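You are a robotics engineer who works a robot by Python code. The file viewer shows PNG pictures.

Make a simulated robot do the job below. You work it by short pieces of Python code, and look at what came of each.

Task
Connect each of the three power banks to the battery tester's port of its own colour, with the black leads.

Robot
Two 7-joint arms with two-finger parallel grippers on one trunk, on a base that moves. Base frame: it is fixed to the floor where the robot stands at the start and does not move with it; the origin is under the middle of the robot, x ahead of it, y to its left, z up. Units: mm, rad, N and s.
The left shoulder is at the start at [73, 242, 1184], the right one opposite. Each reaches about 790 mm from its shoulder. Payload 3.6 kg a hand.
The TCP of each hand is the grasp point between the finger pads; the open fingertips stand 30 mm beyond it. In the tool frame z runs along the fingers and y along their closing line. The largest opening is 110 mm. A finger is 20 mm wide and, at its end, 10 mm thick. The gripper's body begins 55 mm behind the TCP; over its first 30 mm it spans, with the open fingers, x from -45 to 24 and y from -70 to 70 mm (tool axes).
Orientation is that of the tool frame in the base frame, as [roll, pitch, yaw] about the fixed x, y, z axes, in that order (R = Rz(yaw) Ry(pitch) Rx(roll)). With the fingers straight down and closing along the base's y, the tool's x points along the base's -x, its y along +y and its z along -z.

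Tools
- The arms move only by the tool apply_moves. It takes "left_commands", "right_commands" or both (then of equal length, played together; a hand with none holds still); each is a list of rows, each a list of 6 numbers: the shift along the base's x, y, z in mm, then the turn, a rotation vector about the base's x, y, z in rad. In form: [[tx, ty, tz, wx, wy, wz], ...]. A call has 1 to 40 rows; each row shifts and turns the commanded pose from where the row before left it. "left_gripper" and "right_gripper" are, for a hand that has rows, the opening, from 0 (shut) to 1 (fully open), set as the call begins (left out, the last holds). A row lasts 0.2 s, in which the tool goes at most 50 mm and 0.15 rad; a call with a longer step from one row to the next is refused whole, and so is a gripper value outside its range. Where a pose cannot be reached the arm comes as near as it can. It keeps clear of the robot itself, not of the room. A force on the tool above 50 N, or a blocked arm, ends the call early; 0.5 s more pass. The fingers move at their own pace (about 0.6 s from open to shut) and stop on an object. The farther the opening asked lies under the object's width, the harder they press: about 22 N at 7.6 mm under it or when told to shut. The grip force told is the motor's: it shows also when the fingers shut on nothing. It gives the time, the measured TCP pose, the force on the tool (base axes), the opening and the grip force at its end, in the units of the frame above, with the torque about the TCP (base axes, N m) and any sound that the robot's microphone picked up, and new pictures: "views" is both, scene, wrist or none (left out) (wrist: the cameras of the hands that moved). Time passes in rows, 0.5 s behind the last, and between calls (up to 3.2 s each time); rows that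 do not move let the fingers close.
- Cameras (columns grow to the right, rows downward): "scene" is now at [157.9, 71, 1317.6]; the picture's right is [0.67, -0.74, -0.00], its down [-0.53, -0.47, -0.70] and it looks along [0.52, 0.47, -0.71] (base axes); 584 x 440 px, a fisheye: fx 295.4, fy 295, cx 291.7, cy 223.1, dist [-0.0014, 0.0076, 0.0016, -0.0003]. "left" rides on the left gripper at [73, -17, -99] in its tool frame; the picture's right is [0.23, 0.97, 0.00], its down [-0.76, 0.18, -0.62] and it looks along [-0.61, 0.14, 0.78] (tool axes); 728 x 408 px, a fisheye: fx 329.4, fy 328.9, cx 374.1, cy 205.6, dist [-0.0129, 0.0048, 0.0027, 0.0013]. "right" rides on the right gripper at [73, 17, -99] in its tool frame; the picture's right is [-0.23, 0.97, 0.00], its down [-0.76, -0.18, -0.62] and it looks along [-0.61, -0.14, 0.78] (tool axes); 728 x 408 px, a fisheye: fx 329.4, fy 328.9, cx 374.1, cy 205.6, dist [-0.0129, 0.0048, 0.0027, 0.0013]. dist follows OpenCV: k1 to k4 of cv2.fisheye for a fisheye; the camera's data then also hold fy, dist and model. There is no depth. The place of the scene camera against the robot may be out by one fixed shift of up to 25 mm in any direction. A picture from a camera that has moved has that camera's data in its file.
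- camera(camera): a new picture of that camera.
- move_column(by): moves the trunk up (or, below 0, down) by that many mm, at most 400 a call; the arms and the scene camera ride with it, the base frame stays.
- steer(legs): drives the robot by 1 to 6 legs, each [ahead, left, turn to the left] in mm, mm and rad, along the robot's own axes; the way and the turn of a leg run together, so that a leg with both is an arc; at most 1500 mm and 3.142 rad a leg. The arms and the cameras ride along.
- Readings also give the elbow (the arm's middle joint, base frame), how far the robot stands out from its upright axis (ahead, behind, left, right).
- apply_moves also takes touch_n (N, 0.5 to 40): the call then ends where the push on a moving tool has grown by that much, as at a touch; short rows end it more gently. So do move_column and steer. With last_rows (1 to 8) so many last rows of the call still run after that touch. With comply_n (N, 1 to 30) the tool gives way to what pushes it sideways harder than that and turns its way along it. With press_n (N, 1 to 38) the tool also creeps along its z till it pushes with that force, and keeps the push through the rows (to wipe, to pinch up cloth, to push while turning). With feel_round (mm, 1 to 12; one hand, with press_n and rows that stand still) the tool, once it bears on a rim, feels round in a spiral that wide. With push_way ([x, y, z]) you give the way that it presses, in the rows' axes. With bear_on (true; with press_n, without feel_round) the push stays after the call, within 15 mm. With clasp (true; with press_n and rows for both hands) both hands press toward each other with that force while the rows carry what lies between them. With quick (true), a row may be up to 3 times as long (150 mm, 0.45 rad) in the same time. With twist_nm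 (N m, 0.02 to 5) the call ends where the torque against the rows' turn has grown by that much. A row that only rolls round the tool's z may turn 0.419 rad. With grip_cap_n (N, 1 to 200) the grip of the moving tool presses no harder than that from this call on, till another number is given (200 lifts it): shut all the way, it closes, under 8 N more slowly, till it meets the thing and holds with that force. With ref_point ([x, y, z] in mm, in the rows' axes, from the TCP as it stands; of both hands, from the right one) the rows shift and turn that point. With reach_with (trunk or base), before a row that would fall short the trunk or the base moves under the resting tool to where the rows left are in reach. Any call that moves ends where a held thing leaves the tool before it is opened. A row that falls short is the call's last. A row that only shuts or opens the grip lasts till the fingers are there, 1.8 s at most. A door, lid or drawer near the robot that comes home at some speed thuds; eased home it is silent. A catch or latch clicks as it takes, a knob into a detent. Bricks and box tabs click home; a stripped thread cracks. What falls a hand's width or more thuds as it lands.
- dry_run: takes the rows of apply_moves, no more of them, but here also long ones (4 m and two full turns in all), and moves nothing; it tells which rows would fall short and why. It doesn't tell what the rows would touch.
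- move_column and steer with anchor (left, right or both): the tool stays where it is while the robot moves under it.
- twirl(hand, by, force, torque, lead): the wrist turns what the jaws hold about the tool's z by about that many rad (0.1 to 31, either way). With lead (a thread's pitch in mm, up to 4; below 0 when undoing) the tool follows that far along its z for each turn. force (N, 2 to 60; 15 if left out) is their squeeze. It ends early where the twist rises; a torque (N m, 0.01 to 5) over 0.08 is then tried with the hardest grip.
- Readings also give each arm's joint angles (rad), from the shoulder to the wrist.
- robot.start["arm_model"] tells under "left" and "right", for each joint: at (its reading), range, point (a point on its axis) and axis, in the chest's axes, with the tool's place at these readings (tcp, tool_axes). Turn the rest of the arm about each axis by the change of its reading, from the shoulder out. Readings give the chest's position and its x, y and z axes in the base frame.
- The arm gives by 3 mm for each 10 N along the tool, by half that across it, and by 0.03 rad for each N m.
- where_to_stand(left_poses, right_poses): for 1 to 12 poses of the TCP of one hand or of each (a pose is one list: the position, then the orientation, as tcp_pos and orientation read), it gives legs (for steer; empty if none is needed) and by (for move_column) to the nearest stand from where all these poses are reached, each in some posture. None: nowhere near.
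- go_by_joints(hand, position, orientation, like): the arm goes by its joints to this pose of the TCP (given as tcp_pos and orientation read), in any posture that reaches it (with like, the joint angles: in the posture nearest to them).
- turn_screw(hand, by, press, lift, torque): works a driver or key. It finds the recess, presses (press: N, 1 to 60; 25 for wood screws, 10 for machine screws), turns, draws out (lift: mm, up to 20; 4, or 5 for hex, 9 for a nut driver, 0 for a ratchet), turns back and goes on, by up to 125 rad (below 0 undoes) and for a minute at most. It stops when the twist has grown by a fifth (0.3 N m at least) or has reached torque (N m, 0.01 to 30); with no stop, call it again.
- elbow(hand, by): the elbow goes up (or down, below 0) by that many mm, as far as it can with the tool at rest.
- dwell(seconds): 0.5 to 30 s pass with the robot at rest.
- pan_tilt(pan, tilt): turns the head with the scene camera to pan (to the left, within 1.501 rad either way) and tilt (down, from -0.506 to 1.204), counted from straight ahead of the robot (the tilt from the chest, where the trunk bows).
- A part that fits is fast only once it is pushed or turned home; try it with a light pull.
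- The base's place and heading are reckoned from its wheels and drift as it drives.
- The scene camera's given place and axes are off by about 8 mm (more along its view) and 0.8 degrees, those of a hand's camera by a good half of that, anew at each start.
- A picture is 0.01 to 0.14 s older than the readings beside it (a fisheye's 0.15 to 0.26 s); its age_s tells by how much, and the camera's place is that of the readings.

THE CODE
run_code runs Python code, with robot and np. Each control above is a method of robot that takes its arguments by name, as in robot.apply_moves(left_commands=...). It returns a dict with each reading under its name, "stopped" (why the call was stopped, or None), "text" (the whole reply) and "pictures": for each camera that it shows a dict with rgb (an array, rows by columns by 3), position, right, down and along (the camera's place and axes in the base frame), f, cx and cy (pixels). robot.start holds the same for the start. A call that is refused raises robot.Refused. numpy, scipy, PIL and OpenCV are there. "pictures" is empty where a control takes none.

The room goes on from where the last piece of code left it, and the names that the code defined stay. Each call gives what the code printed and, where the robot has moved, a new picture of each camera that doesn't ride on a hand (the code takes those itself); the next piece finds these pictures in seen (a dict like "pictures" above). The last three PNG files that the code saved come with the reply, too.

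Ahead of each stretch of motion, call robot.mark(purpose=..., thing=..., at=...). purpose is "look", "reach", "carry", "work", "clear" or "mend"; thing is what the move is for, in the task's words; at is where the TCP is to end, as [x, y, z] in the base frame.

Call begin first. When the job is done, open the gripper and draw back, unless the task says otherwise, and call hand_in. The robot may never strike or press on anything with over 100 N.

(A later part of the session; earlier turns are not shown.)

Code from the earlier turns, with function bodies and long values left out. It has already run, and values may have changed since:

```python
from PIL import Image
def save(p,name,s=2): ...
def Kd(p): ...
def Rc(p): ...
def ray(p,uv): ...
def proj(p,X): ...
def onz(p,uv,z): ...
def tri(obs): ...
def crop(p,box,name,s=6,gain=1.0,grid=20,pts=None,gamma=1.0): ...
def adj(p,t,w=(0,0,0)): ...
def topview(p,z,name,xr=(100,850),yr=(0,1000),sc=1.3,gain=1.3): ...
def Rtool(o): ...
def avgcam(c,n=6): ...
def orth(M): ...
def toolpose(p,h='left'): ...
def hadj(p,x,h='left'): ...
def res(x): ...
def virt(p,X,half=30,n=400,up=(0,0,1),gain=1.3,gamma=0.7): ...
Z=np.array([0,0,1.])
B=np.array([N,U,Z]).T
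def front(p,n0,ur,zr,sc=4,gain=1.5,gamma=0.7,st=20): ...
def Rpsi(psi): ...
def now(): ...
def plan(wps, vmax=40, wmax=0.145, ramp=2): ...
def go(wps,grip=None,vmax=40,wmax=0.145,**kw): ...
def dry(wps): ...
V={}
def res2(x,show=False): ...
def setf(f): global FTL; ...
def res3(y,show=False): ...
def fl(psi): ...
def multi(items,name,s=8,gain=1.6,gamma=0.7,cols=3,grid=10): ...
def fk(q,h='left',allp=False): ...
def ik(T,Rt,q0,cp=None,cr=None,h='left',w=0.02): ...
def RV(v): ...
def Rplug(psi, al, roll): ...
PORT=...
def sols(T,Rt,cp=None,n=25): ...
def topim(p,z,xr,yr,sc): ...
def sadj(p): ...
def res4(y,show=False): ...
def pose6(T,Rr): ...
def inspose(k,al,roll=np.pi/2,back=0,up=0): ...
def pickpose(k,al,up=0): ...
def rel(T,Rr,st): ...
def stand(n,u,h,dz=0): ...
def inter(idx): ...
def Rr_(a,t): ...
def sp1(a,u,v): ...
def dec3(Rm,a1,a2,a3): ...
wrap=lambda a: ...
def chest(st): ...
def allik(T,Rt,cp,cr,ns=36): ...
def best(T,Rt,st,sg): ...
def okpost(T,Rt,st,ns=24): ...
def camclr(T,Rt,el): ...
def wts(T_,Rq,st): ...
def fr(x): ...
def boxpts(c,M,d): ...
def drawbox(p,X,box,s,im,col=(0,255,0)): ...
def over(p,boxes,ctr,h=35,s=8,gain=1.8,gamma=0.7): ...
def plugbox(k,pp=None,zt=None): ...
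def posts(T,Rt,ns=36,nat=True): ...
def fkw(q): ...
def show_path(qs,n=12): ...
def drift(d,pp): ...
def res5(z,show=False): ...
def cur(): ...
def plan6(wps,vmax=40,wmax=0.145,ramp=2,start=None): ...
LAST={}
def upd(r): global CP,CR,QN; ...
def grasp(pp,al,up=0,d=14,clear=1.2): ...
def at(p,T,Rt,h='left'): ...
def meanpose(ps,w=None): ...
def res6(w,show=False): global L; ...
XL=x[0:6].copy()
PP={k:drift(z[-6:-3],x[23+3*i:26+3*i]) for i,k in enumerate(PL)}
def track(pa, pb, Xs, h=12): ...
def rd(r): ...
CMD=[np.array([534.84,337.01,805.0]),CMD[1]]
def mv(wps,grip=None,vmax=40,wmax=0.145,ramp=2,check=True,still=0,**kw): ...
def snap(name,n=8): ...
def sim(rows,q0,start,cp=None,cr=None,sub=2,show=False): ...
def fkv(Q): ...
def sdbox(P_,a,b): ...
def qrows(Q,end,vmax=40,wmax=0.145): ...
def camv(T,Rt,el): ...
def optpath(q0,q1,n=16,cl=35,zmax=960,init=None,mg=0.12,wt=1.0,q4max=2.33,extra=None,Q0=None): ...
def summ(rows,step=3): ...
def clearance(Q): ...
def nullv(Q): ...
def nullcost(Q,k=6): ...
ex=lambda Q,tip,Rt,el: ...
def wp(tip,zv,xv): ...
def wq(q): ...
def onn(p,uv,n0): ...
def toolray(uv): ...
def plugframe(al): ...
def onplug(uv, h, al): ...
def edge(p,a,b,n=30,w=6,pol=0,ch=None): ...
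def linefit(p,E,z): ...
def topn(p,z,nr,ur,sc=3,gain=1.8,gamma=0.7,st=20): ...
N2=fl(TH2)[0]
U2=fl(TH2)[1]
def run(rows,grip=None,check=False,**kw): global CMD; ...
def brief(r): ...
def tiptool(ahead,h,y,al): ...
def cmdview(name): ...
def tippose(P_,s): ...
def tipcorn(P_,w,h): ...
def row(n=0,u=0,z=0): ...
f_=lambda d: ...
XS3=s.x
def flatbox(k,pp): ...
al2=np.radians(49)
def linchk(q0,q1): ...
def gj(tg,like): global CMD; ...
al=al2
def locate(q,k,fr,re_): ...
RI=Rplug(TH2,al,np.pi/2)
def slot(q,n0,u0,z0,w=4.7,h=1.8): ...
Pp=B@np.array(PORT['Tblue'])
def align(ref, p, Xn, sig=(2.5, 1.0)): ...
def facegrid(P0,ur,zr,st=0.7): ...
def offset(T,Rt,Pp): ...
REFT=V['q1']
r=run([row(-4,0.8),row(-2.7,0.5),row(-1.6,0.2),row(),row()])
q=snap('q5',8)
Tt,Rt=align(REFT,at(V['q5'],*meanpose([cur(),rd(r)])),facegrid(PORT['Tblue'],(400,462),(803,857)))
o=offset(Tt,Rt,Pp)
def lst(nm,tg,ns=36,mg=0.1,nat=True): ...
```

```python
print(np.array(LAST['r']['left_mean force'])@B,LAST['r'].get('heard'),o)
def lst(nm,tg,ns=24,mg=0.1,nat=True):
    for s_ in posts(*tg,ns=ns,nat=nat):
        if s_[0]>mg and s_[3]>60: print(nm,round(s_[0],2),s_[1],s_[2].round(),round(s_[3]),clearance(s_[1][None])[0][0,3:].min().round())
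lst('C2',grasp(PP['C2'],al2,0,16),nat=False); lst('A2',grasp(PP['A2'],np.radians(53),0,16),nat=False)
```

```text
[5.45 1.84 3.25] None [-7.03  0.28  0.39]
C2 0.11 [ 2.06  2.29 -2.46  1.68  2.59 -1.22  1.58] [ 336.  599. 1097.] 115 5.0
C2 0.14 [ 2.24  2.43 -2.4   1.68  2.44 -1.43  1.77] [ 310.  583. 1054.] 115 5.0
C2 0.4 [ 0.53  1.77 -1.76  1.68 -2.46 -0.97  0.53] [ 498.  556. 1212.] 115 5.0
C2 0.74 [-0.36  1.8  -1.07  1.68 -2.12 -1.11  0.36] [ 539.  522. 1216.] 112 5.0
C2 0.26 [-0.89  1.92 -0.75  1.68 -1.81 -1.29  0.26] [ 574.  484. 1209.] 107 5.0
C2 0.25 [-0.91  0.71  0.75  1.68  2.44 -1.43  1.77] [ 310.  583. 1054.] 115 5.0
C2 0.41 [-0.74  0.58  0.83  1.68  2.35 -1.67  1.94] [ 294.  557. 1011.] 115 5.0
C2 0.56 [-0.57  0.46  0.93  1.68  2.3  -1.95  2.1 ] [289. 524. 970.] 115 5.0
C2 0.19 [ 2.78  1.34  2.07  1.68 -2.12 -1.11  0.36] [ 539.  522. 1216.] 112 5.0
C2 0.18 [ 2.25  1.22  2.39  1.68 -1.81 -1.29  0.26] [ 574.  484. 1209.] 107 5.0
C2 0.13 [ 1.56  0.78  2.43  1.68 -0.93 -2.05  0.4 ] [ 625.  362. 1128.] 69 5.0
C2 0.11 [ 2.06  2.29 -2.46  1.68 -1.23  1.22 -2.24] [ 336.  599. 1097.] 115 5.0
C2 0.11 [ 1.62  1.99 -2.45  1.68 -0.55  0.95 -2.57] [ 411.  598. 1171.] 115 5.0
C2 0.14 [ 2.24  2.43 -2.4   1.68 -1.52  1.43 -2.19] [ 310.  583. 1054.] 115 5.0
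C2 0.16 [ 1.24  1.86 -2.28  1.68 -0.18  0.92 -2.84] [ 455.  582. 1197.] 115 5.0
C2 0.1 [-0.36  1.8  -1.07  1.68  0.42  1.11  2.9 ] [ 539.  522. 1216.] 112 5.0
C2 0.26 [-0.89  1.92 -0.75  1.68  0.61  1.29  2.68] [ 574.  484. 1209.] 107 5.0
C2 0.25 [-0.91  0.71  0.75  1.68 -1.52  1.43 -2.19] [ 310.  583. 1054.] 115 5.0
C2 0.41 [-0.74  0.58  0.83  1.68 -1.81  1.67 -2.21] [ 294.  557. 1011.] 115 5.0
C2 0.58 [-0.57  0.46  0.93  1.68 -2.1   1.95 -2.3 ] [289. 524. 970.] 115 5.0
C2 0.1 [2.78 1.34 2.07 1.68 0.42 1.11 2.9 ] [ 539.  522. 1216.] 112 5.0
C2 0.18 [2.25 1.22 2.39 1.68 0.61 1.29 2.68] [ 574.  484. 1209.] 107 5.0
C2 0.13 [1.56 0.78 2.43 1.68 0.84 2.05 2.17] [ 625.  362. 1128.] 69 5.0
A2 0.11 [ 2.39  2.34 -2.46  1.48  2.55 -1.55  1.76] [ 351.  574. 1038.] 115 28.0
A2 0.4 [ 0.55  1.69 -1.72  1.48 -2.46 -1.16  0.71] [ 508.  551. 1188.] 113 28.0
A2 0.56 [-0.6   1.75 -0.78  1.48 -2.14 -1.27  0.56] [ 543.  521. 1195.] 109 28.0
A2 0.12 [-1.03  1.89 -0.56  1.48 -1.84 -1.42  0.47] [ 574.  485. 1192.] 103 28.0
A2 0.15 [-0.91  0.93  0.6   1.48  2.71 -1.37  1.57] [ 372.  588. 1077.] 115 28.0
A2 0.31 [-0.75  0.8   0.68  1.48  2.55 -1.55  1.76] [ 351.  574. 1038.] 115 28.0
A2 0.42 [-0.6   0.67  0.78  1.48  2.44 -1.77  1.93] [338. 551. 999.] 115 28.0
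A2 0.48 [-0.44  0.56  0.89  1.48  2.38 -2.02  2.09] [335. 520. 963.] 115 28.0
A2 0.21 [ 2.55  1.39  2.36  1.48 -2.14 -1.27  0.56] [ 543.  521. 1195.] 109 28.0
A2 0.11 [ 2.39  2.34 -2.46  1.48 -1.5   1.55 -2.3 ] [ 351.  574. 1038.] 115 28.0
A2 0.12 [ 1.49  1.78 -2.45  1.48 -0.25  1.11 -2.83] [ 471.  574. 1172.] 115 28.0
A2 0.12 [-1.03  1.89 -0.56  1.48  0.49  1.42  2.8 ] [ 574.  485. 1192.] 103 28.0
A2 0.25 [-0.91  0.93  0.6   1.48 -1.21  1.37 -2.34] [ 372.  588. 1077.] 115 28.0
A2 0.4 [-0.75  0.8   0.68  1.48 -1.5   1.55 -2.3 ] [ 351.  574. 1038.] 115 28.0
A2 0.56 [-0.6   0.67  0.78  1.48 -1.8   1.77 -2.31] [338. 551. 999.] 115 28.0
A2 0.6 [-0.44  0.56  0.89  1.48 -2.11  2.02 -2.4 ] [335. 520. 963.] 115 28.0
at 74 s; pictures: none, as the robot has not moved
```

```python
back=(CMD[0]-36*CMD[1][:,2]+4*Z,CMD[1])
W_=[back,wp((335,410,895),(0.62,-0.76,-0.2),(0.72,0.5,0.45)),wp((440,405,915),(0.35,-0.8,-0.48),(0.45,-0.25,0.85)),wp((555,403,875),(0.05,-0.76,-0.64),(0.05,-0.65,0.76)),grasp(PP['C2'],al,18,16)]
rows=plan6(W_,start=tuple(CMD)); summ(rows,1)
```

```text
1 [-0.67  1.02 -1.32  1.63 -1.04 -2.57  1.94] tip [355. 406. 829.] el [ 372.  577. 1050.] z [ 0.76 -0.65 -0.  ] x [0.65 0.76 0.  ] env -13 1 cam 99
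2 [-0.74  0.99 -1.27  1.58 -1.02 -2.63  2.01] tip [337. 421. 834.] el [ 357.  581. 1055.] z [ 0.76 -0.65 -0.  ] x [0.65 0.76 0.01] env 5 1 cam 99
3 [-0.72  1.09 -1.38  1.69 -1.04 -2.62  1.8 ] tip [336. 417. 854.] el [ 382.  583. 1068.] z [ 0.73 -0.69 -0.05] x [0.69 0.72 0.13] env 6 1 cam 89
4 [-0.68  1.17 -1.49  1.78 -1.08 -2.59  1.59] tip [335. 414. 871.] el [ 404.  582. 1080.] z [ 0.69 -0.72 -0.1 ] x [0.71 0.66 0.24] env 10 1 cam 79
5 [-0.65  1.24 -1.58  1.86 -1.12 -2.54  1.39] tip [335. 412. 885.] el [ 422.  581. 1092.] z [ 0.66 -0.74 -0.15] x [0.73 0.58 0.35] env 21 1 cam 69
6 [-0.61  1.3  -1.66  1.92 -1.17 -2.48  1.2 ] tip [335. 410. 895.] el [ 438.  578. 1103.] z [ 0.62 -0.76 -0.2 ] x [0.75 0.49 0.45] env 31 1 cam 61
7 [-0.58  1.36 -1.71  1.97 -1.23 -2.41  1.02] tip [340. 409. 901.] el [ 454.  575. 1116.] z [ 0.58 -0.78 -0.24] x [0.75 0.38 0.55] env 35 1 cam 57
8 [-0.55  1.44 -1.74  2.03 -1.28 -2.32  0.86] tip [351. 408. 906.] el [ 471.  570. 1133.] z [ 0.54 -0.79 -0.29] x [0.73 0.27 0.63] env 34 0 cam 56
9 [-0.53  1.53 -1.75  2.08 -1.32 -2.23  0.72] tip [366. 407. 909.] el [ 488.  562. 1154.] z [ 0.5  -0.8  -0.33] x [0.7  0.15 0.7 ] env 32 0 cam 57
10 [-0.51  1.63 -1.74  2.12 -1.36 -2.14  0.6 ] tip [383. 407. 912.] el [ 505.  553. 1177.] z [ 0.46 -0.8  -0.38] x [0.66 0.03 0.75] env 34 0 cam 61
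11 [-0.5   1.72 -1.71  2.16 -1.39 -2.05  0.49] tip [403. 406. 914.] el [ 520.  541. 1200.] z [ 0.43 -0.8  -0.42] x [ 0.6  -0.09  0.79] env 36 0 cam 66
12 [-0.5   1.82 -1.67  2.18 -1.42 -1.96  0.4 ] tip [424. 406. 915.] el [ 533.  527. 1223.] z [ 0.39 -0.8  -0.46] x [ 0.53 -0.21  0.82] env 37 0 cam 71
13 [-0.5   1.91 -1.61  2.18 -1.45 -1.87  0.33] tip [446. 405. 915.] el [ 544.  512. 1244.] z [ 0.34 -0.8  -0.49] x [ 0.45 -0.32  0.83] env 37 0 cam 76
14 [-0.5   1.99 -1.53  2.16 -1.49 -1.78  0.29] tip [471. 404. 911.] el [ 553.  496. 1262.] z [ 0.28 -0.81 -0.52] x [ 0.36 -0.42  0.83] env 33 0 cam 82
15 [-0.52  2.06 -1.43  2.11 -1.53 -1.68  0.26] tip [497. 403. 904.] el [ 561.  480. 1276.] z [ 0.21 -0.8  -0.56] x [ 0.27 -0.5   0.82] env 27 0 cam 88
16 [-0.54  2.11 -1.32  2.05 -1.59 -1.58  0.25] tip [523. 403. 895.] el [ 568.  466. 1283.] z [ 0.13 -0.79 -0.6 ] x [ 0.17 -0.58  0.8 ] env 31 0 cam 93
17 [-0.59  2.13 -1.2   1.95 -1.66 -1.49  0.25] tip [551. 403. 879.] el [ 575.  456. 1282.] z [ 0.06 -0.77 -0.64] x [ 0.06 -0.64  0.77] env 48 0 cam 98
18 [-0.66  2.06 -1.04  1.84 -1.73 -1.39  0.25] tip [567. 403. 845.] el [ 578.  464. 1258.] z [ 0.02 -0.76 -0.66] x [ 0.01 -0.66  0.76] env 30 3 cam 103
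19 [-0.72  1.99 -0.94  1.76 -1.79 -1.32  0.26] tip [571. 403. 819.] el [ 575.  476. 1238.] z [ 0.   -0.75 -0.66] x [-0.   -0.66  0.75] env 14 3 cam 105
20 [-0.75  1.95 -0.88  1.72 -1.83 -1.29  0.27] tip [572. 403. 806.] el [ 573.  483. 1227.] z [-0.   -0.75 -0.66] x [-0.   -0.66  0.75] env 8 3 cam 106
max ik err 0.0 min arm clearance 8.0 | every row is in reach
at 74 s; pictures: scene
```

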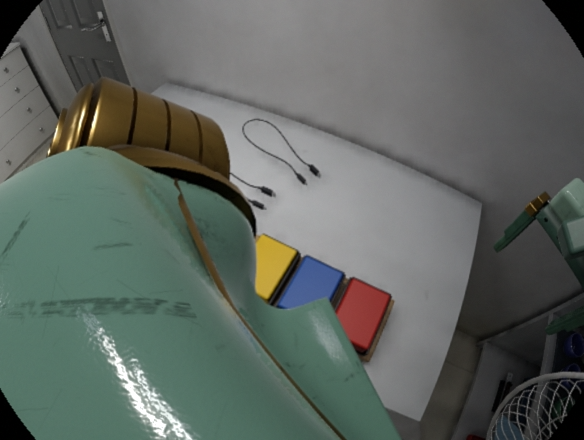

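```python
W_=[back,wp((338,425,895),(0.48,-0.86,-0.2),(0.8,0.33,0.45)),wp((440,410,917),(0.17,-0.87,-0.46),(0.4,-0.35,0.85)),wp((557,403,875),(0.02,-0.76,-0.64),(0.05,-0.65,0.76)),grasp(PP['C2'],al,18,16)]
rows=plan6(W_,start=tuple(CMD)); summ(rows,3)
assert 'every row' in robot.dry_run(left_commands=rows)['text']
robot.mark(purpose='clear',thing="narrow plug in the tester's blue port",at=list(map(float,back[0])))
r=run([row(1.5,0,0.3)],grip=22)
robot.mark(purpose='reach',thing='narrow plug of the second black lead',at=list(map(float,grasp(PP['C2'],al,0,16)[0])))
r=mv(W_); q=snap('h7',10); save(q,'left.png')
Image.fromarray(over(q,[],plugbox('C2').mean(0),h=45,s=10)).save('a.png')
```

```text
1 [-0.67  1.02 -1.32  1.63 -1.04 -2.57  1.94] tip [354. 406. 829.] el [ 372.  577. 1050.] z [ 0.76 -0.65 -0.  ] x [0.65 0.76 0.  ] env -12 1 cam 99
4 [-0.68  1.17 -1.46  1.7  -1.1  -2.59  1.69] tip [337. 424. 864.] el [ 406.  582. 1081.] z [ 0.64 -0.76 -0.08] x [0.76 0.62 0.21] env 6 1 cam 85
7 [-0.58  1.39 -1.68  1.85 -1.32 -2.39  1.16] tip [339. 425. 897.] el [ 459.  573. 1121.] z [ 0.46 -0.86 -0.2 ] x [0.81 0.32 0.48] env 32 1 cam 66
10 [-0.52  1.62 -1.7   1.97 -1.51 -2.14  0.74] tip [370. 420. 912.] el [ 504.  553. 1174.] z [ 0.31 -0.9  -0.3 ] x [0.7  0.   0.71] env 23 4 cam 64
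13 [-0.5   1.89 -1.59  2.07 -1.61 -1.88  0.43] tip [427. 411. 917.] el [ 542.  515. 1239.] z [ 0.19 -0.88 -0.43] x [ 0.46 -0.31  0.83] env 39 0 cam 76
16 [-0.51  2.11 -1.32  2.01 -1.68 -1.57  0.3 ] tip [520. 405. 897.] el [ 566.  467. 1286.] z [ 0.06 -0.8  -0.59] x [ 0.16 -0.58  0.8 ] env 30 0 cam 94
19 [-0.67  1.97 -0.96  1.76 -1.84 -1.3   0.28] tip [572. 403. 819.] el [ 571.  482. 1239.] z [-0.   -0.75 -0.66] x [ 0.   -0.66  0.75] env 14 3 cam 106
20 [-0.69  1.93 -0.91  1.72 -1.87 -1.26  0.28] tip [572. 403. 806.] el [ 568.  488. 1229.] z [-0.   -0.75 -0.66] x [-0.   -0.66  0.75] env 8 3 cam 108
max ik err 0.0 min arm clearance 8.0 | every row is in reach
{'stopped': None, 'time': 75.1, 'contact_force': [0.6, 0.4, -0.3], 'moment': [0.0, -0.04, -0.03], 'width': 22.4, 'joint angles': [-0.632, 1.047, -1.335, 1.663, -1.044, -2.532, 1.899], 'elbow': [205.6, 656.5, 1049.9]}
rows 1 CMD nuz [343.06 417.12 828.59] meas-cmd [-0.99 -1.43  0.06] [-1.35 -0.63 -0.19] mrad [ 2.79 -2.6   2.52] F nuz [ 0.69  0.22 -0.3 ]
{'stopped': None, 'time': 79.6, 'contact_force': [-0.1, 0.0, 0.2], 'moment': [-0.01, 0.01, 0.01], 'width': 22.4, 'joint angles': [-0.789, 1.963, -0.864, 1.723, -1.796, -1.321, 0.265], 'elbow': [420.1, 618.0, 1226.6]}
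rows 20 CMD nuz [572.17 425.31 826.03] meas-cmd [-1.88 -2.91  0.43] [-1.09  0.04  0.77] mrad [-4.7   0.47 -0.95] F nuz [-0.1   0.03  0.2 ]
at 80 s; pictures: scene, left.png, a.png
```

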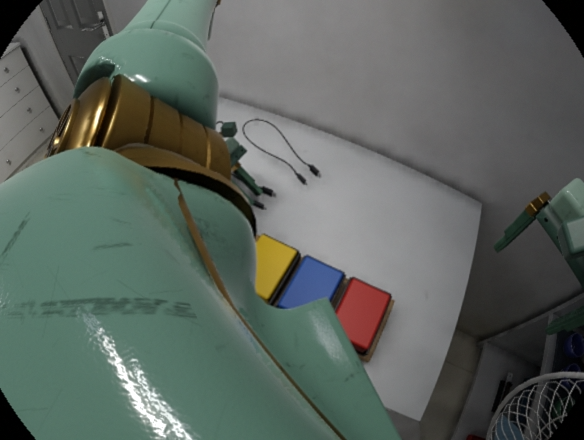

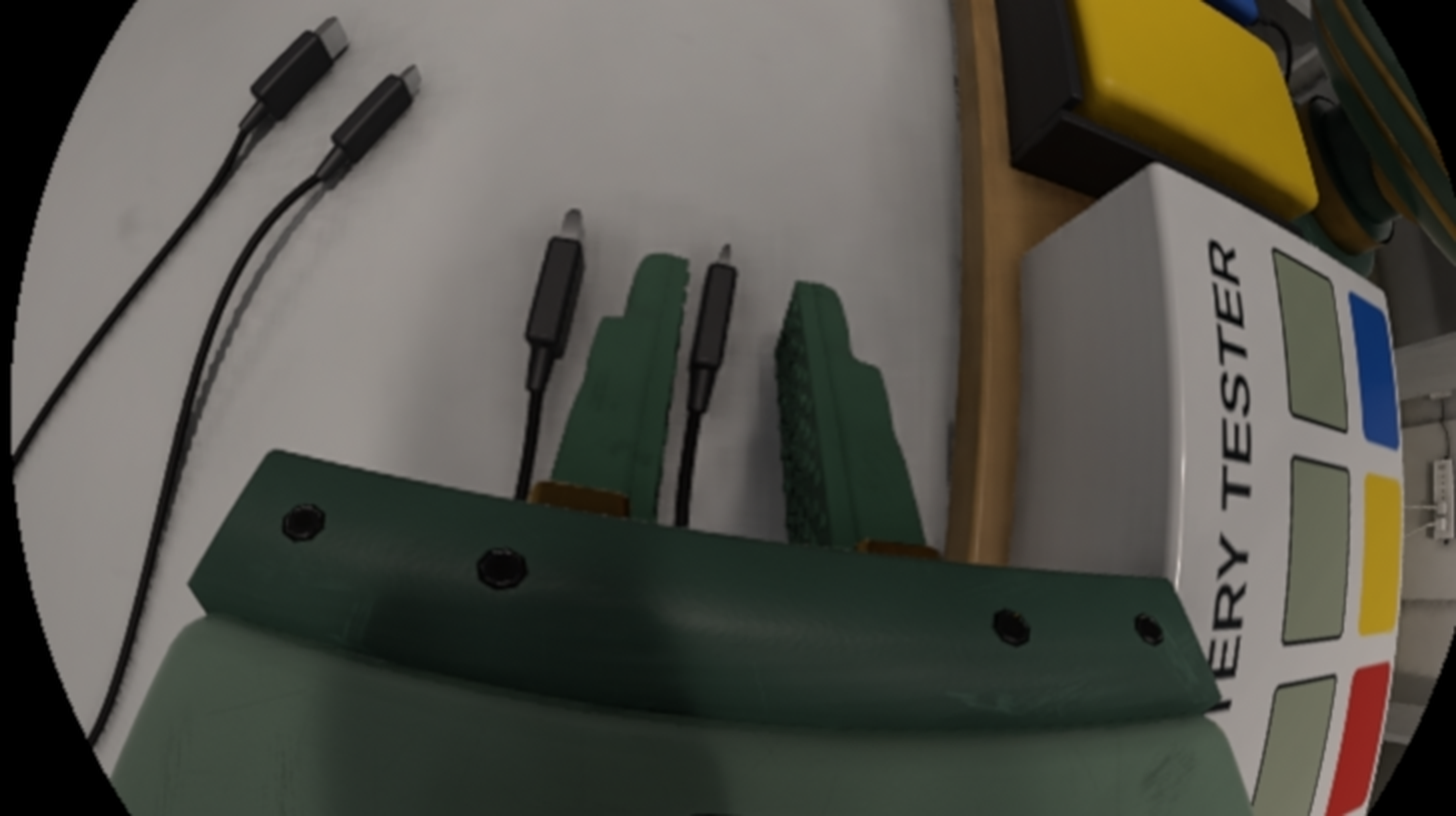

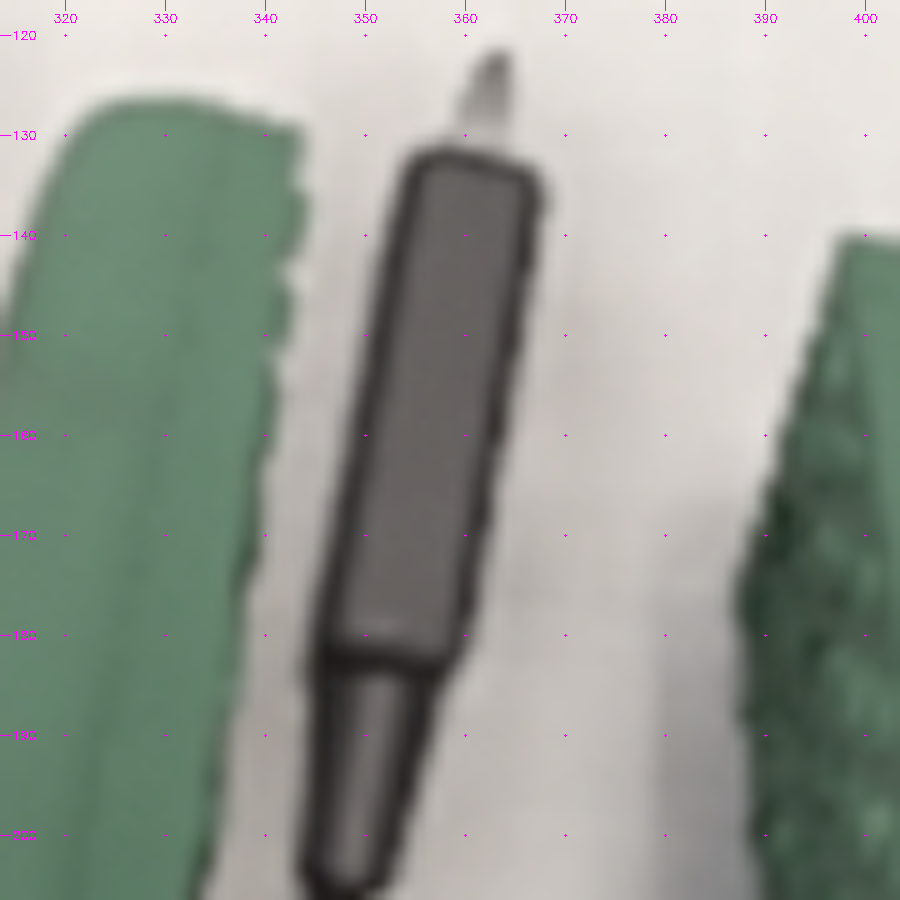

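```python
locate(cmdview('h7'),'C2',(361,131.8),(353,181.7))
r=mv([grasp(PP['C2'],al,0,16,0.8)],vmax=8,ramp=1,touch_n=4)
r=run([[0]*6],grip=0)
q=snap('g5',10); Image.fromarray(over(q,[],plugbox('C2').mean(0),h=50,s=10)).save('a.png')
T_,Rq=CMD; Pp=B@np.array(PORT['Tyel'])
W_=[(T_+[0,0,30],Rq),wp((557,425,880),(0.02,-0.77,-0.63),(0.05,-0.63,0.77)),wp((440,455,920),(0.17,-0.87,-0.46),(0.4,-0.35,0.85)),wp((332,462,900),(0.48,-0.86,-0.2),(0.8,0.33,0.45)),(tippose(Pp,-32)[0]+8*U2+20*Z,RV(-0.0*N2)@RI)]
rows=plan6(W_,start=tuple(CMD)); summ(rows,2)
```

```text
C2 len 26.5 old [439.24 542.69  -1.29] new [442.01 542.91  -1.29]
{'stopped': None, 'time': 80.9, 'contact_force': [-0.3, 0.0, 0.2], 'moment': [0.02, 0.0, 0.0], 'width': 22.4, 'joint angles': [-0.836, 1.897, -0.768, 1.66, -1.857, -1.267, 0.286], 'elbow': [412.4, 628.9, 1213.5]}
rows 4 CMD nuz [574.78 424.76 807.63] meas-cmd [-0.29 -2.02  0.68] [0.97 0.49 0.17] mrad [-4.19  0.29 -5.39] F nuz [-0.29  0.08  0.2 ]
{'stopped': None, 'time': 81.5, 'contact_force': [1.3, 1.8, 3.8], 'moment': [-0.03, -0.06, 0.06], 'width': 6.9, 'joint angles': [-0.833, 1.895, -0.773, 1.663, -1.85, -1.267, 0.284], 'elbow': [410.2, 628.0, 1208.4]}
{'left_mean force': [0.48, 0.53, 2.01]}
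rows 1 CMD nuz [574.78 424.76 807.63] meas-cmd [-0.57 -1.49  1.95] [1.21 0.63 0.17] mrad [-2.74 -0.24  3.52] F nuz [0.61 0.38 2.01]
1 [-0.8   1.94 -0.83  1.7  -1.81 -1.3   0.28] tip [575. 402. 801.] el [ 573.  481. 1221.] z [ 0.   -0.75 -0.66] x [ 0.   -0.66  0.75] env 6 0 cam 106
3 [-0.67  2.09 -1.1   1.81 -1.7  -1.5   0.32] tip [567. 417. 860.] el [ 578.  459. 1263.] z [ 0.01 -0.76 -0.65] x [ 0.02 -0.65  0.76] env 44 3 cam 98
5 [-0.58  2.07 -1.37  1.91 -1.63 -1.75  0.38] tip [513. 436. 903.] el [ 566.  473. 1272.] z [ 0.07 -0.82 -0.57] x [ 0.17 -0.56  0.81] env 31 0 cam 84
7 [-0.54  1.91 -1.59  1.92 -1.56 -1.99  0.5 ] tip [448. 453. 919.] el [ 545.  509. 1243.] z [ 0.16 -0.87 -0.47] x [ 0.37 -0.39  0.84] env 41 0 cam 69
9 [-0.52  1.74 -1.71  1.87 -1.48 -2.19  0.7 ] tip [402. 462. 920.] el [ 522.  538. 1204.] z [ 0.23 -0.89 -0.38] x [ 0.56 -0.2   0.8 ] env 42 0 cam 59
11 [-0.53  1.57 -1.77  1.8  -1.37 -2.37  0.95] tip [366. 464. 915.] el [ 494.  558. 1164.] z [ 0.32 -0.9  -0.3 ] x [0.71 0.01 0.71] env 38 0 cam 54
13 [-0.57  1.42 -1.76  1.74 -1.21 -2.56  1.25] tip [340. 464. 906.] el [ 464.  571. 1130.] z [ 0.42 -0.88 -0.23] x [0.8  0.23 0.56] env 41 0 cam 57
15 [-0.65  1.3  -1.65  1.69 -1.04 -2.71  1.59] tip [330. 460. 894.] el [ 435.  579. 1107.] z [ 0.53 -0.83 -0.17] x [0.81 0.44 0.39] env 32 1 cam 69
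17 [-0.78  1.16 -1.42  1.61 -0.92 -2.81  1.95] tip [327. 457. 873.] el [ 395.  587. 1088.] z [ 0.65 -0.76 -0.09] x [0.76 0.62 0.2 ] env 19 1 cam 85
19 [-0.85  1.02 -1.22  1.52 -0.89 -2.83  2.21] tip [327. 455. 853.] el [ 353.  589. 1073.] z [ 0.74 -0.67 -0.01] x [0.67 0.74 0.03] env 16 1 cam 98
20 [-0.86  0.99 -1.19  1.5  -0.88 -2.82  2.26] tip [327. 455. 848.] el [ 345.  588. 1070.] z [ 0.76 -0.65 -0.  ] x [0.65 0.76 0.  ] env 15 1 cam 100
max ik err 0.0 min arm clearance 9.0 | every row is in reach
at 81 s; pictures: scene, a.png
```

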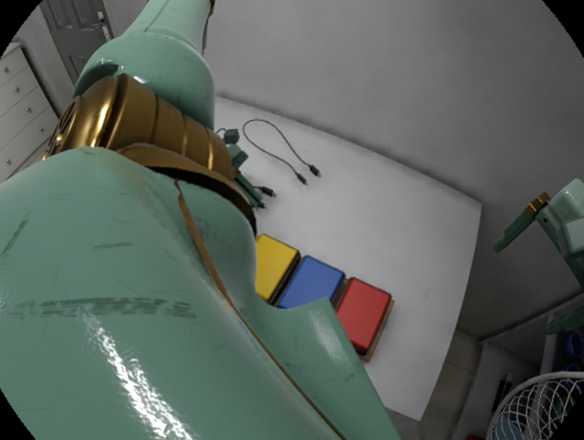

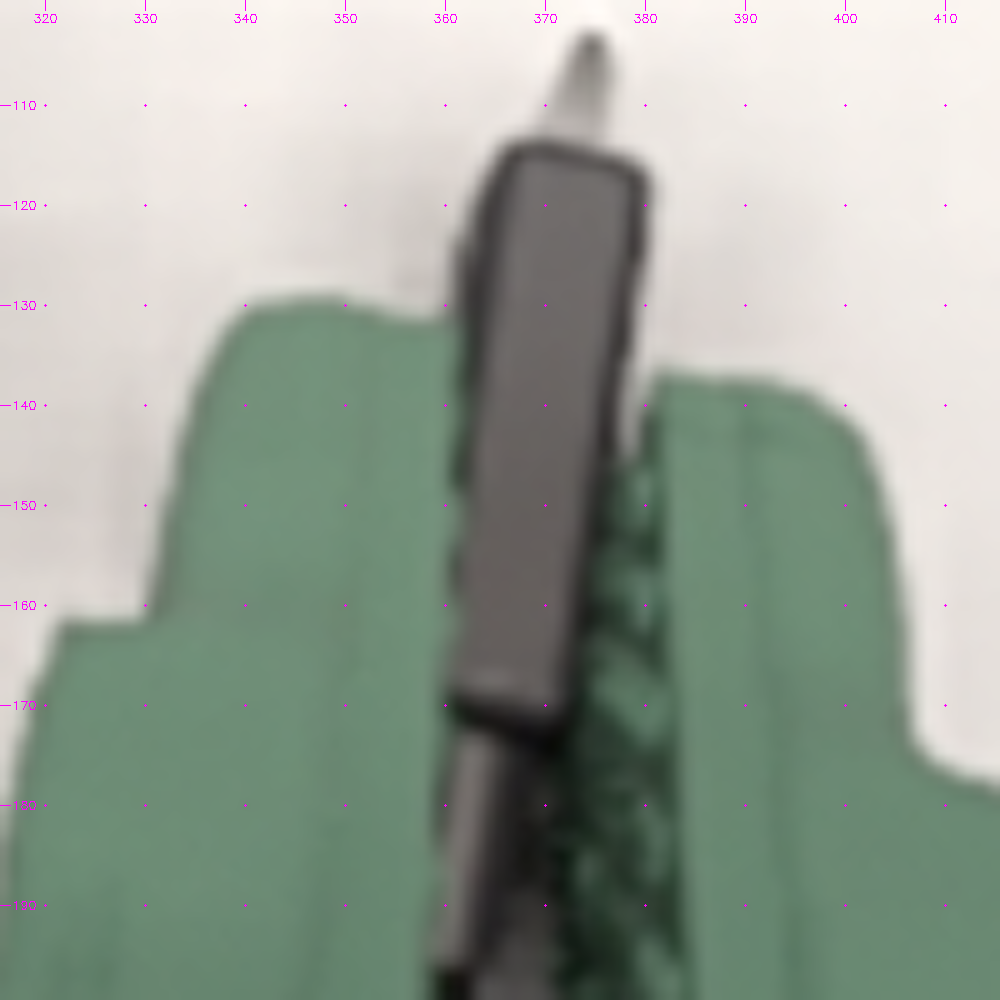

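```python
print('front',onplug((373.2,113.8),2.85,al),'rear',onplug((366.5,170.5),2.85,al),'tip',onplug((375,102.3),0.4,al))
TIP=tiptool(25.8,-2.75,-0.15,al)
W_[-1]=tippose(Pp,-28); W_[-1]=(W_[-1][0]+6*U2+16*Z,RI); W_.append(tippose(Pp,-16))
robot.mark(purpose='carry',thing="narrow plug of the second black lead, to the tester's yellow port",at=list(map(float,tippose(Pp,0)[0])))
r=mv(W_); q=snap('r1',12); crop(q,(0,0,728,408),'left.png',2,1.8,0,gamma=0.7)
crop(q,(335,55,415,135),'a.png',11,2.2,10,proj(q,Pp),gamma=0.8)
```

```text
front [18.49 -0.08] rear [-8.93  0.9 ] tip [25.98  0.16]
{'stopped': None, 'time': 85.9, 'contact_force': [-1.0, -0.6, 0.1], 'moment': [0.02, -0.01, -0.01], 'width': 6.8, 'joint angles': [-0.796, 0.983, -1.201, 1.482, -0.949, -2.704, 2.175], 'elbow': [173.4, 655.1, 1059.6]}
rows 20 CMD nuz [317.94 466.64 828.15] meas-cmd [ 0.81 -2.24  2.52] [-0.94  0.35  0.25] mrad [ 8.06  0.41 -1.47] F nuz [-1.13 -0.3   0.1 ]
at 86 s; pictures: scene, left.png, a.png
```

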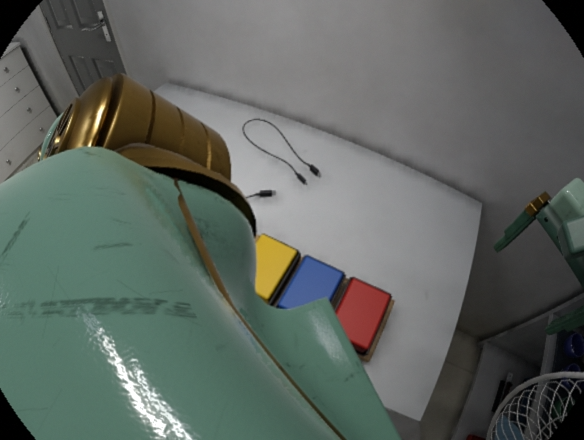

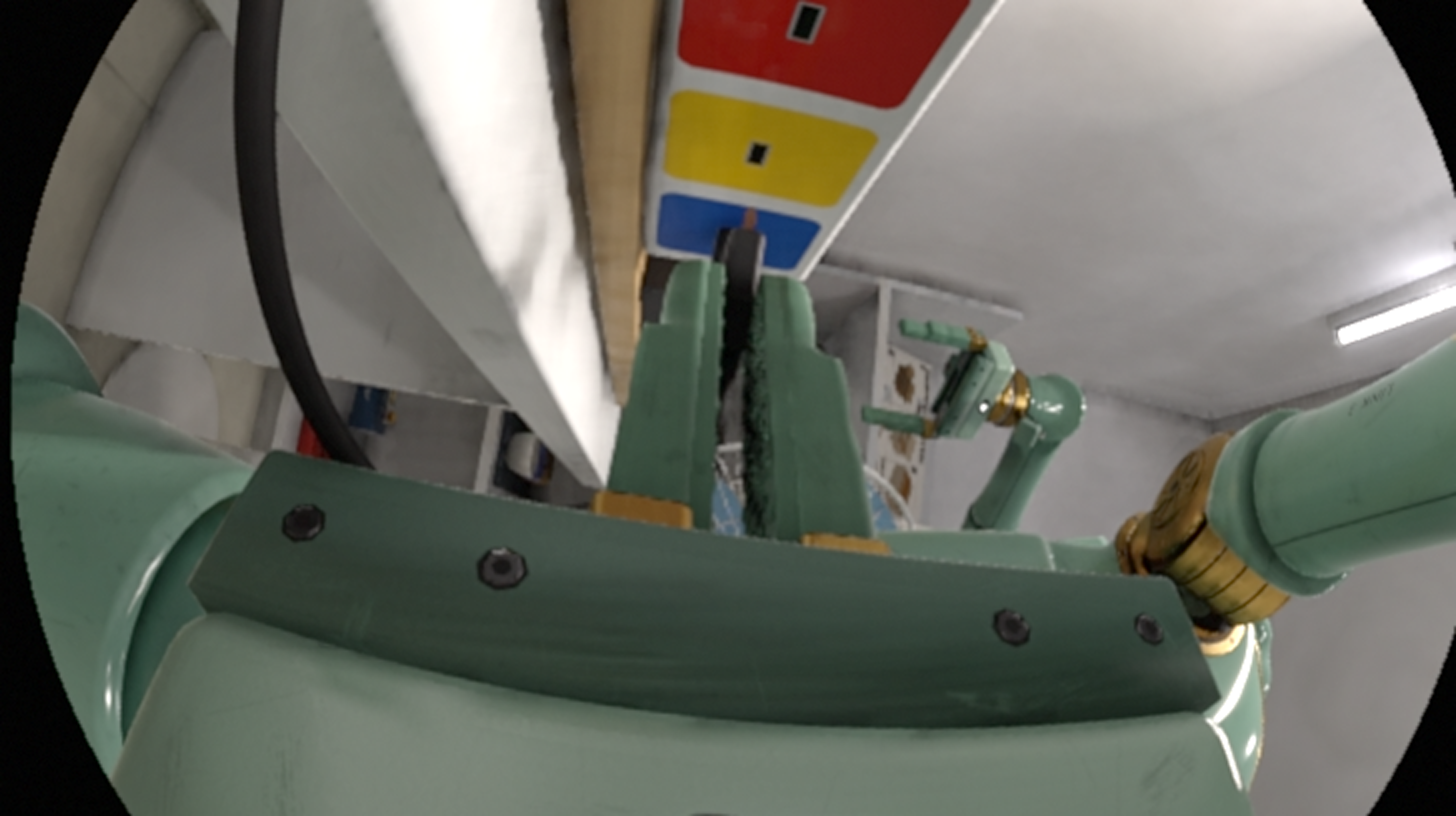

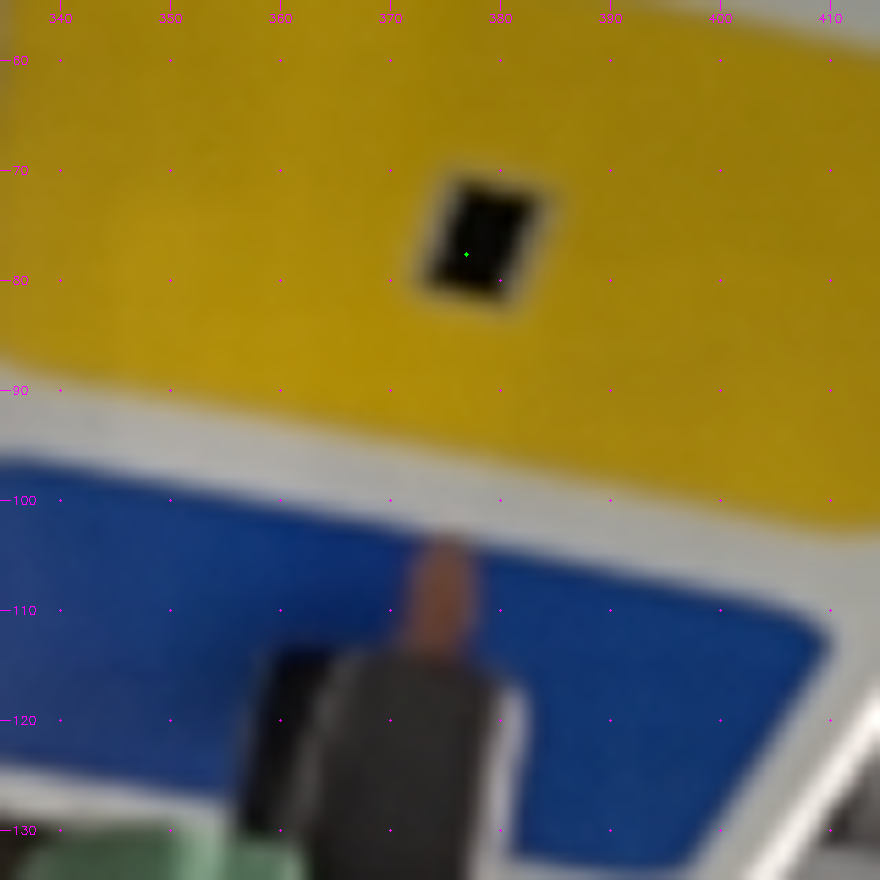

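```python
for n0 in (381.5,382.5,383.5,384.5):
    a=onn(q,(378.4,76.5),n0); b=onn(q,(403.2,11),n0-0.5); a=slot(q,n0,*a[1:]); b=slot(q,n0-.5,*b[1:]); print(n0,a,b,b-a)
t_=onplug((375.4,102.8),0.4,al); print(t_); TIP=tiptool(t_[0],-2.75,t_[1]-0.05,al)
Tt,Rt=align(REFT,V['r1'],facegrid(PORT['Tblue'],(405,462),(803,857))); o=offset(Tt,Rt,Pp)
REFT2=at(V['r1'],Tt,Rt); q=hadj(REFT2,XL)
for n0,uv in ((382.6,(378.4,76.5)),(382.1,(403.2,11))): print(slot(q,n0,*onn(q,uv,n0)[1:]))
```

```text
381.5 [447.74 828.33] [496.65 828.1 ] [48.91 -0.23]
382.5 [446.25 828.48] [495.69 828.25] [49.44 -0.24]
383.5 [444.76 828.64] [494.72 828.4 ] [49.97 -0.24]
384.5 [443.26 828.79] [493.75 828.55] [50.49 -0.24]
[25.76  0.38]
align d nuz [-1.6   1.18 -0.85] rms 0.063 4316
slot - tip (n,u,z) [17.67 -0.79 -0.11]
[444.89 827.89]
[495.23 827.65]
at 86 s; pictures: none, as the robot has not moved
```

```python
robot.mark(purpose='work',thing="narrow plug of the second black lead, into the tester's yellow port",at=list(map(float,tippose(Pp,7)[0])))
REFT2=V['r1']; Pp=B@np.array([383.55,444.7,828.65])
r=run([row(3,-0.2,-0.15),row(6,-0.2,-0.15),row(4)])
q=snap('r2',12); Tt,Rt=align(REFT2,V['r2'],facegrid(Pp@B,(422,512),(803,857))); o=offset(Tt,Rt,Pp)
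crop(q,(335,65,415,145),'a.png',9,2.2,10,proj(hadj(at(V['r2'],Tt,Rt),XL),tipcorn(Tt+Rt@TIP+o[0]*N2,8.3,2.5)),gamma=0.8)
if abs(o[1])<2 and abs(o[2])<2 and o[0]>2.5:
    r=run([row(2,o[1]-0.6,o[2]),row(1.5)]+[row(1)]*9,touch_n=6)
    q=snap('r3',12); Tt,Rt=align(REFT2,V['r3'],facegrid(Pp@B,(450,512),(803,857))); o=offset(Tt,Rt,Pp)
    crop(q,(345,80,405,140),'b.png',12,2.8,10,gamma=0.8)
```

```text
{'stopped': None, 'time': 86.9, 'contact_force': [0.7, 0.2, 0.4], 'moment': [0.01, -0.02, 0.01], 'width': 6.8, 'joint angles': [-0.787, 1.005, -1.192, 1.494, -0.951, -2.688, 2.18], 'elbow': [181.5, 657.7, 1058.8]}
rows 3 CMD nuz [330.94 466.37 827.85] meas-cmd [ 0.27 -0.77  0.94] [ 0.37  1.18 -1.15] mrad [-0.08 -4.43 -0.31] F nuz [ 0.73 -0.    0.4 ]
align d nuz [ 0.22 -1.18  0.49] rms 0.043 7810
slot - tip (n,u,z) [ 3.65  1.35 -0.07]
{'stopped': "stopped in row 9 (left hand): the force on the tool changed by as much as was asked; the commanded pose now lies on the row's line, as far along as the tool got", 'time': 89.2, 'contact_force': [-1.4, -1.6, -0.4], 'moment': [0.0, -0.02, -0.1], 'width': 6.8, 'joint angles': [-0.782, 1.021, -1.19, 1.503, -0.953, -2.674, 2.173], 'elbow': [187.8, 660.3, 1060.4]}
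rows 11 CMD nuz [337.28 467.18 827.78] meas-cmd [-0.94 -2.72  1.72] [ 0.51 -0.25 -0.88] mrad [ 0.07 -5.81 -1.8 ] F nuz [-1.79 -1.15 -0.4 ]
align d nuz [ 0.59 -1.7   0.5 ] rms 0.058 5348
slot - tip (n,u,z) [-2.82  1.83 -0.24]
at 89 s; pictures: scene, a.png, b.png
```

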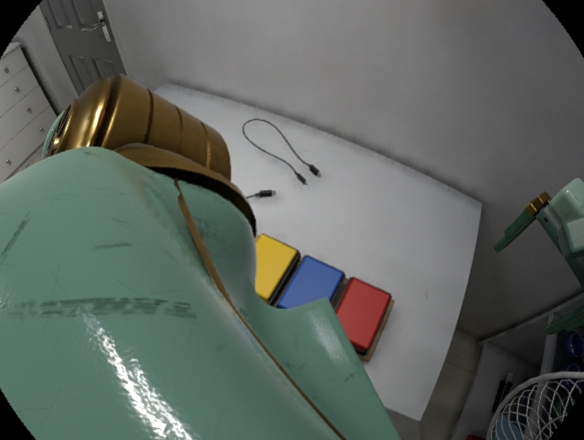

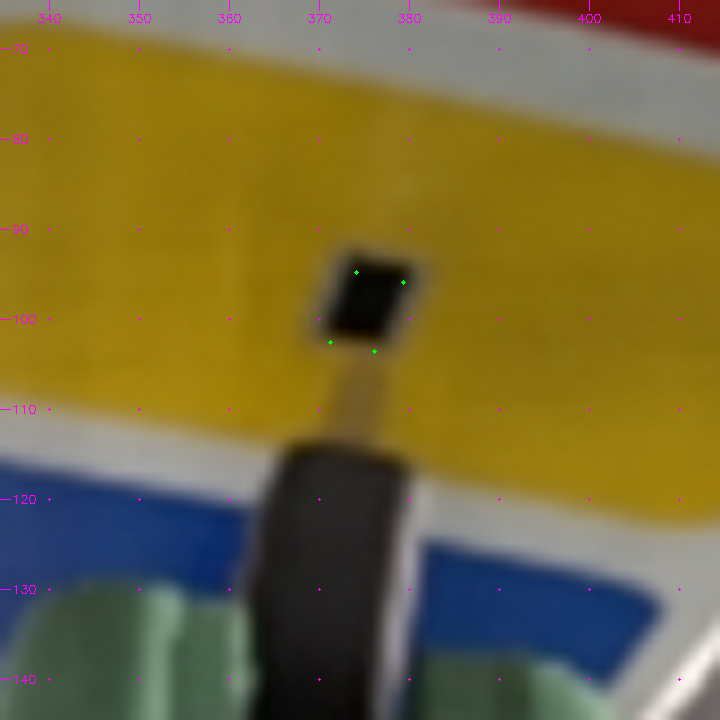

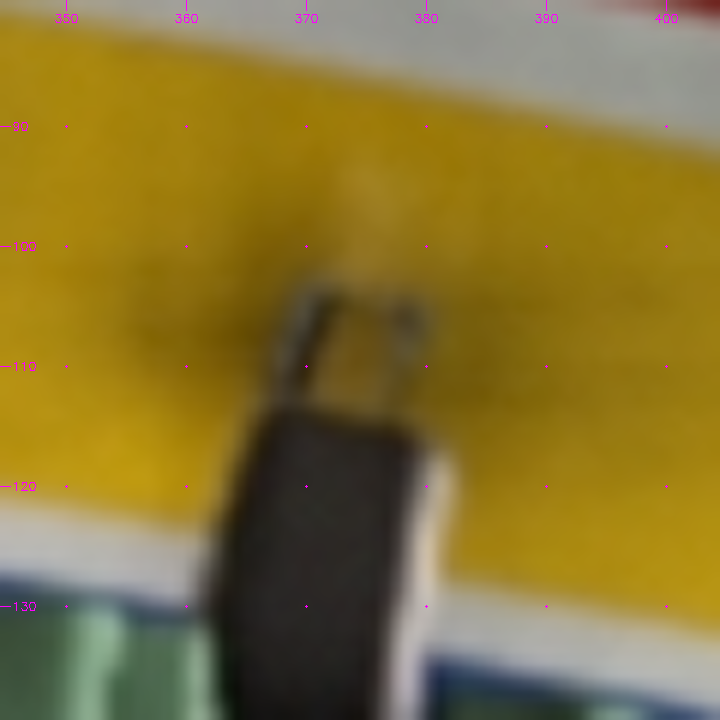

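```python
r=run([row(1.5,-0.4,-0.2),row(1.5,-0.2)]+[row(1.5)]*2+[row(1.3,-0.3)]*4,touch_n=20)
q=snap('r4',8); Tt,Rt=align(REFT2,at(V['r4'],*meanpose([cur(),rd(r)])),facegrid(Pp@B,(450,512),(803,857))); o=offset(Tt,Rt,Pp)
crop(q,(345,85,405,145),'a.png',12,2.8,10,gamma=0.8)
```

```text
{'stopped': None, 'time': 91.0, 'contact_force': [-11.4, -3.7, -0.9], 'moment': [0.02, 0.04, -0.26], 'width': 6.8, 'joint angles': [-0.77, 1.042, -1.199, 1.517, -0.962, -2.653, 2.161], 'elbow': [192.0, 663.6, 1063.6]}
{'heard': 'snap'}
rows 8 CMD nuz [348.5  465.49 827.58] meas-cmd [-4.86 -0.28  1.23] [-6.    0.82  0.02] mrad [  1.08  -2.   -11.07] F nuz [-11.98  -0.41  -0.9 ]
align d nuz [ 0.52 -0.96  0.25] rms 0.064 5092
slot - tip (n,u,z) [-8.39  2.46 -0.21]
at 91 s; pictures: scene, a.png
```

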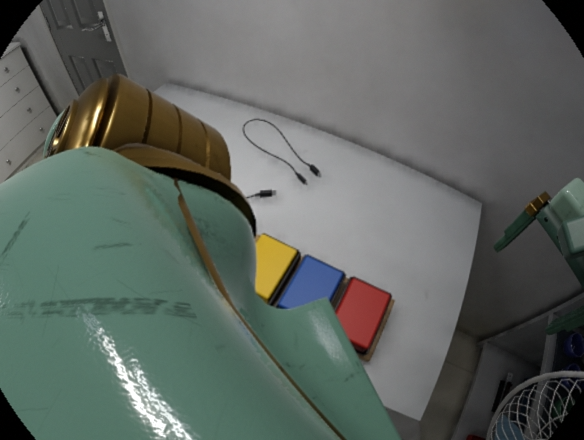

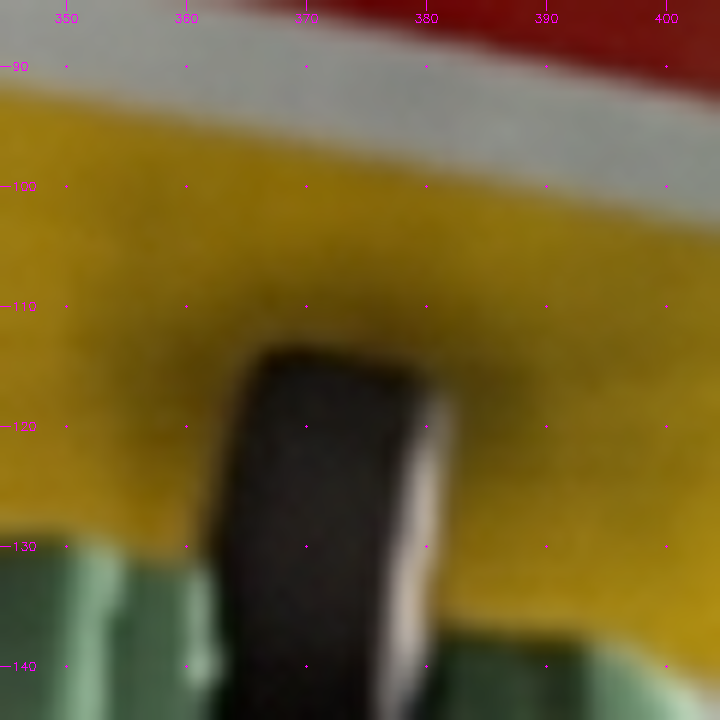

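```python
r=run([row(-4,0.8),row(-2.4,0.4),row(-1.0,0.2),row(),row()])
q=snap('r5',6); crop(q,(345,85,405,145),'a.png',10,2.8,10,gamma=0.8)
V['S6']=avgcam('scene',12); s6=adj(V['S6'],XS3[:3],XS3[3:])
print(proj(s6,[plugbox('A3').mean(0),plugbox('C3').mean(0)]))
crop(s6,(235,160,325,215),'b.png',14,1.3,10)
```

```text
{'stopped': None, 'time': 92.1, 'contact_force': [5.1, 0.4, 3.1], 'moment': [-0.02, -0.16, 0.08], 'width': 6.8, 'joint angles': [-0.778, 1.03, -1.185, 1.51, -0.958, -2.662, 2.166], 'elbow': [188.7, 660.6, 1063.1]}
{'left_mean force': [3.72, -2.13, 1.46]}
rows 5 CMD nuz [341.09 466.82 827.58] meas-cmd [ 0.64 -2.83  0.32] [ 1.21 -0.87 -0.28] mrad [-0.36 -9.3  -2.52] F nuz [ 2.99 -3.08  1.46]
[[313.48 169.57]
 [300.62 178.11]]
at 92 s; pictures: scene, a.png, b.png
```

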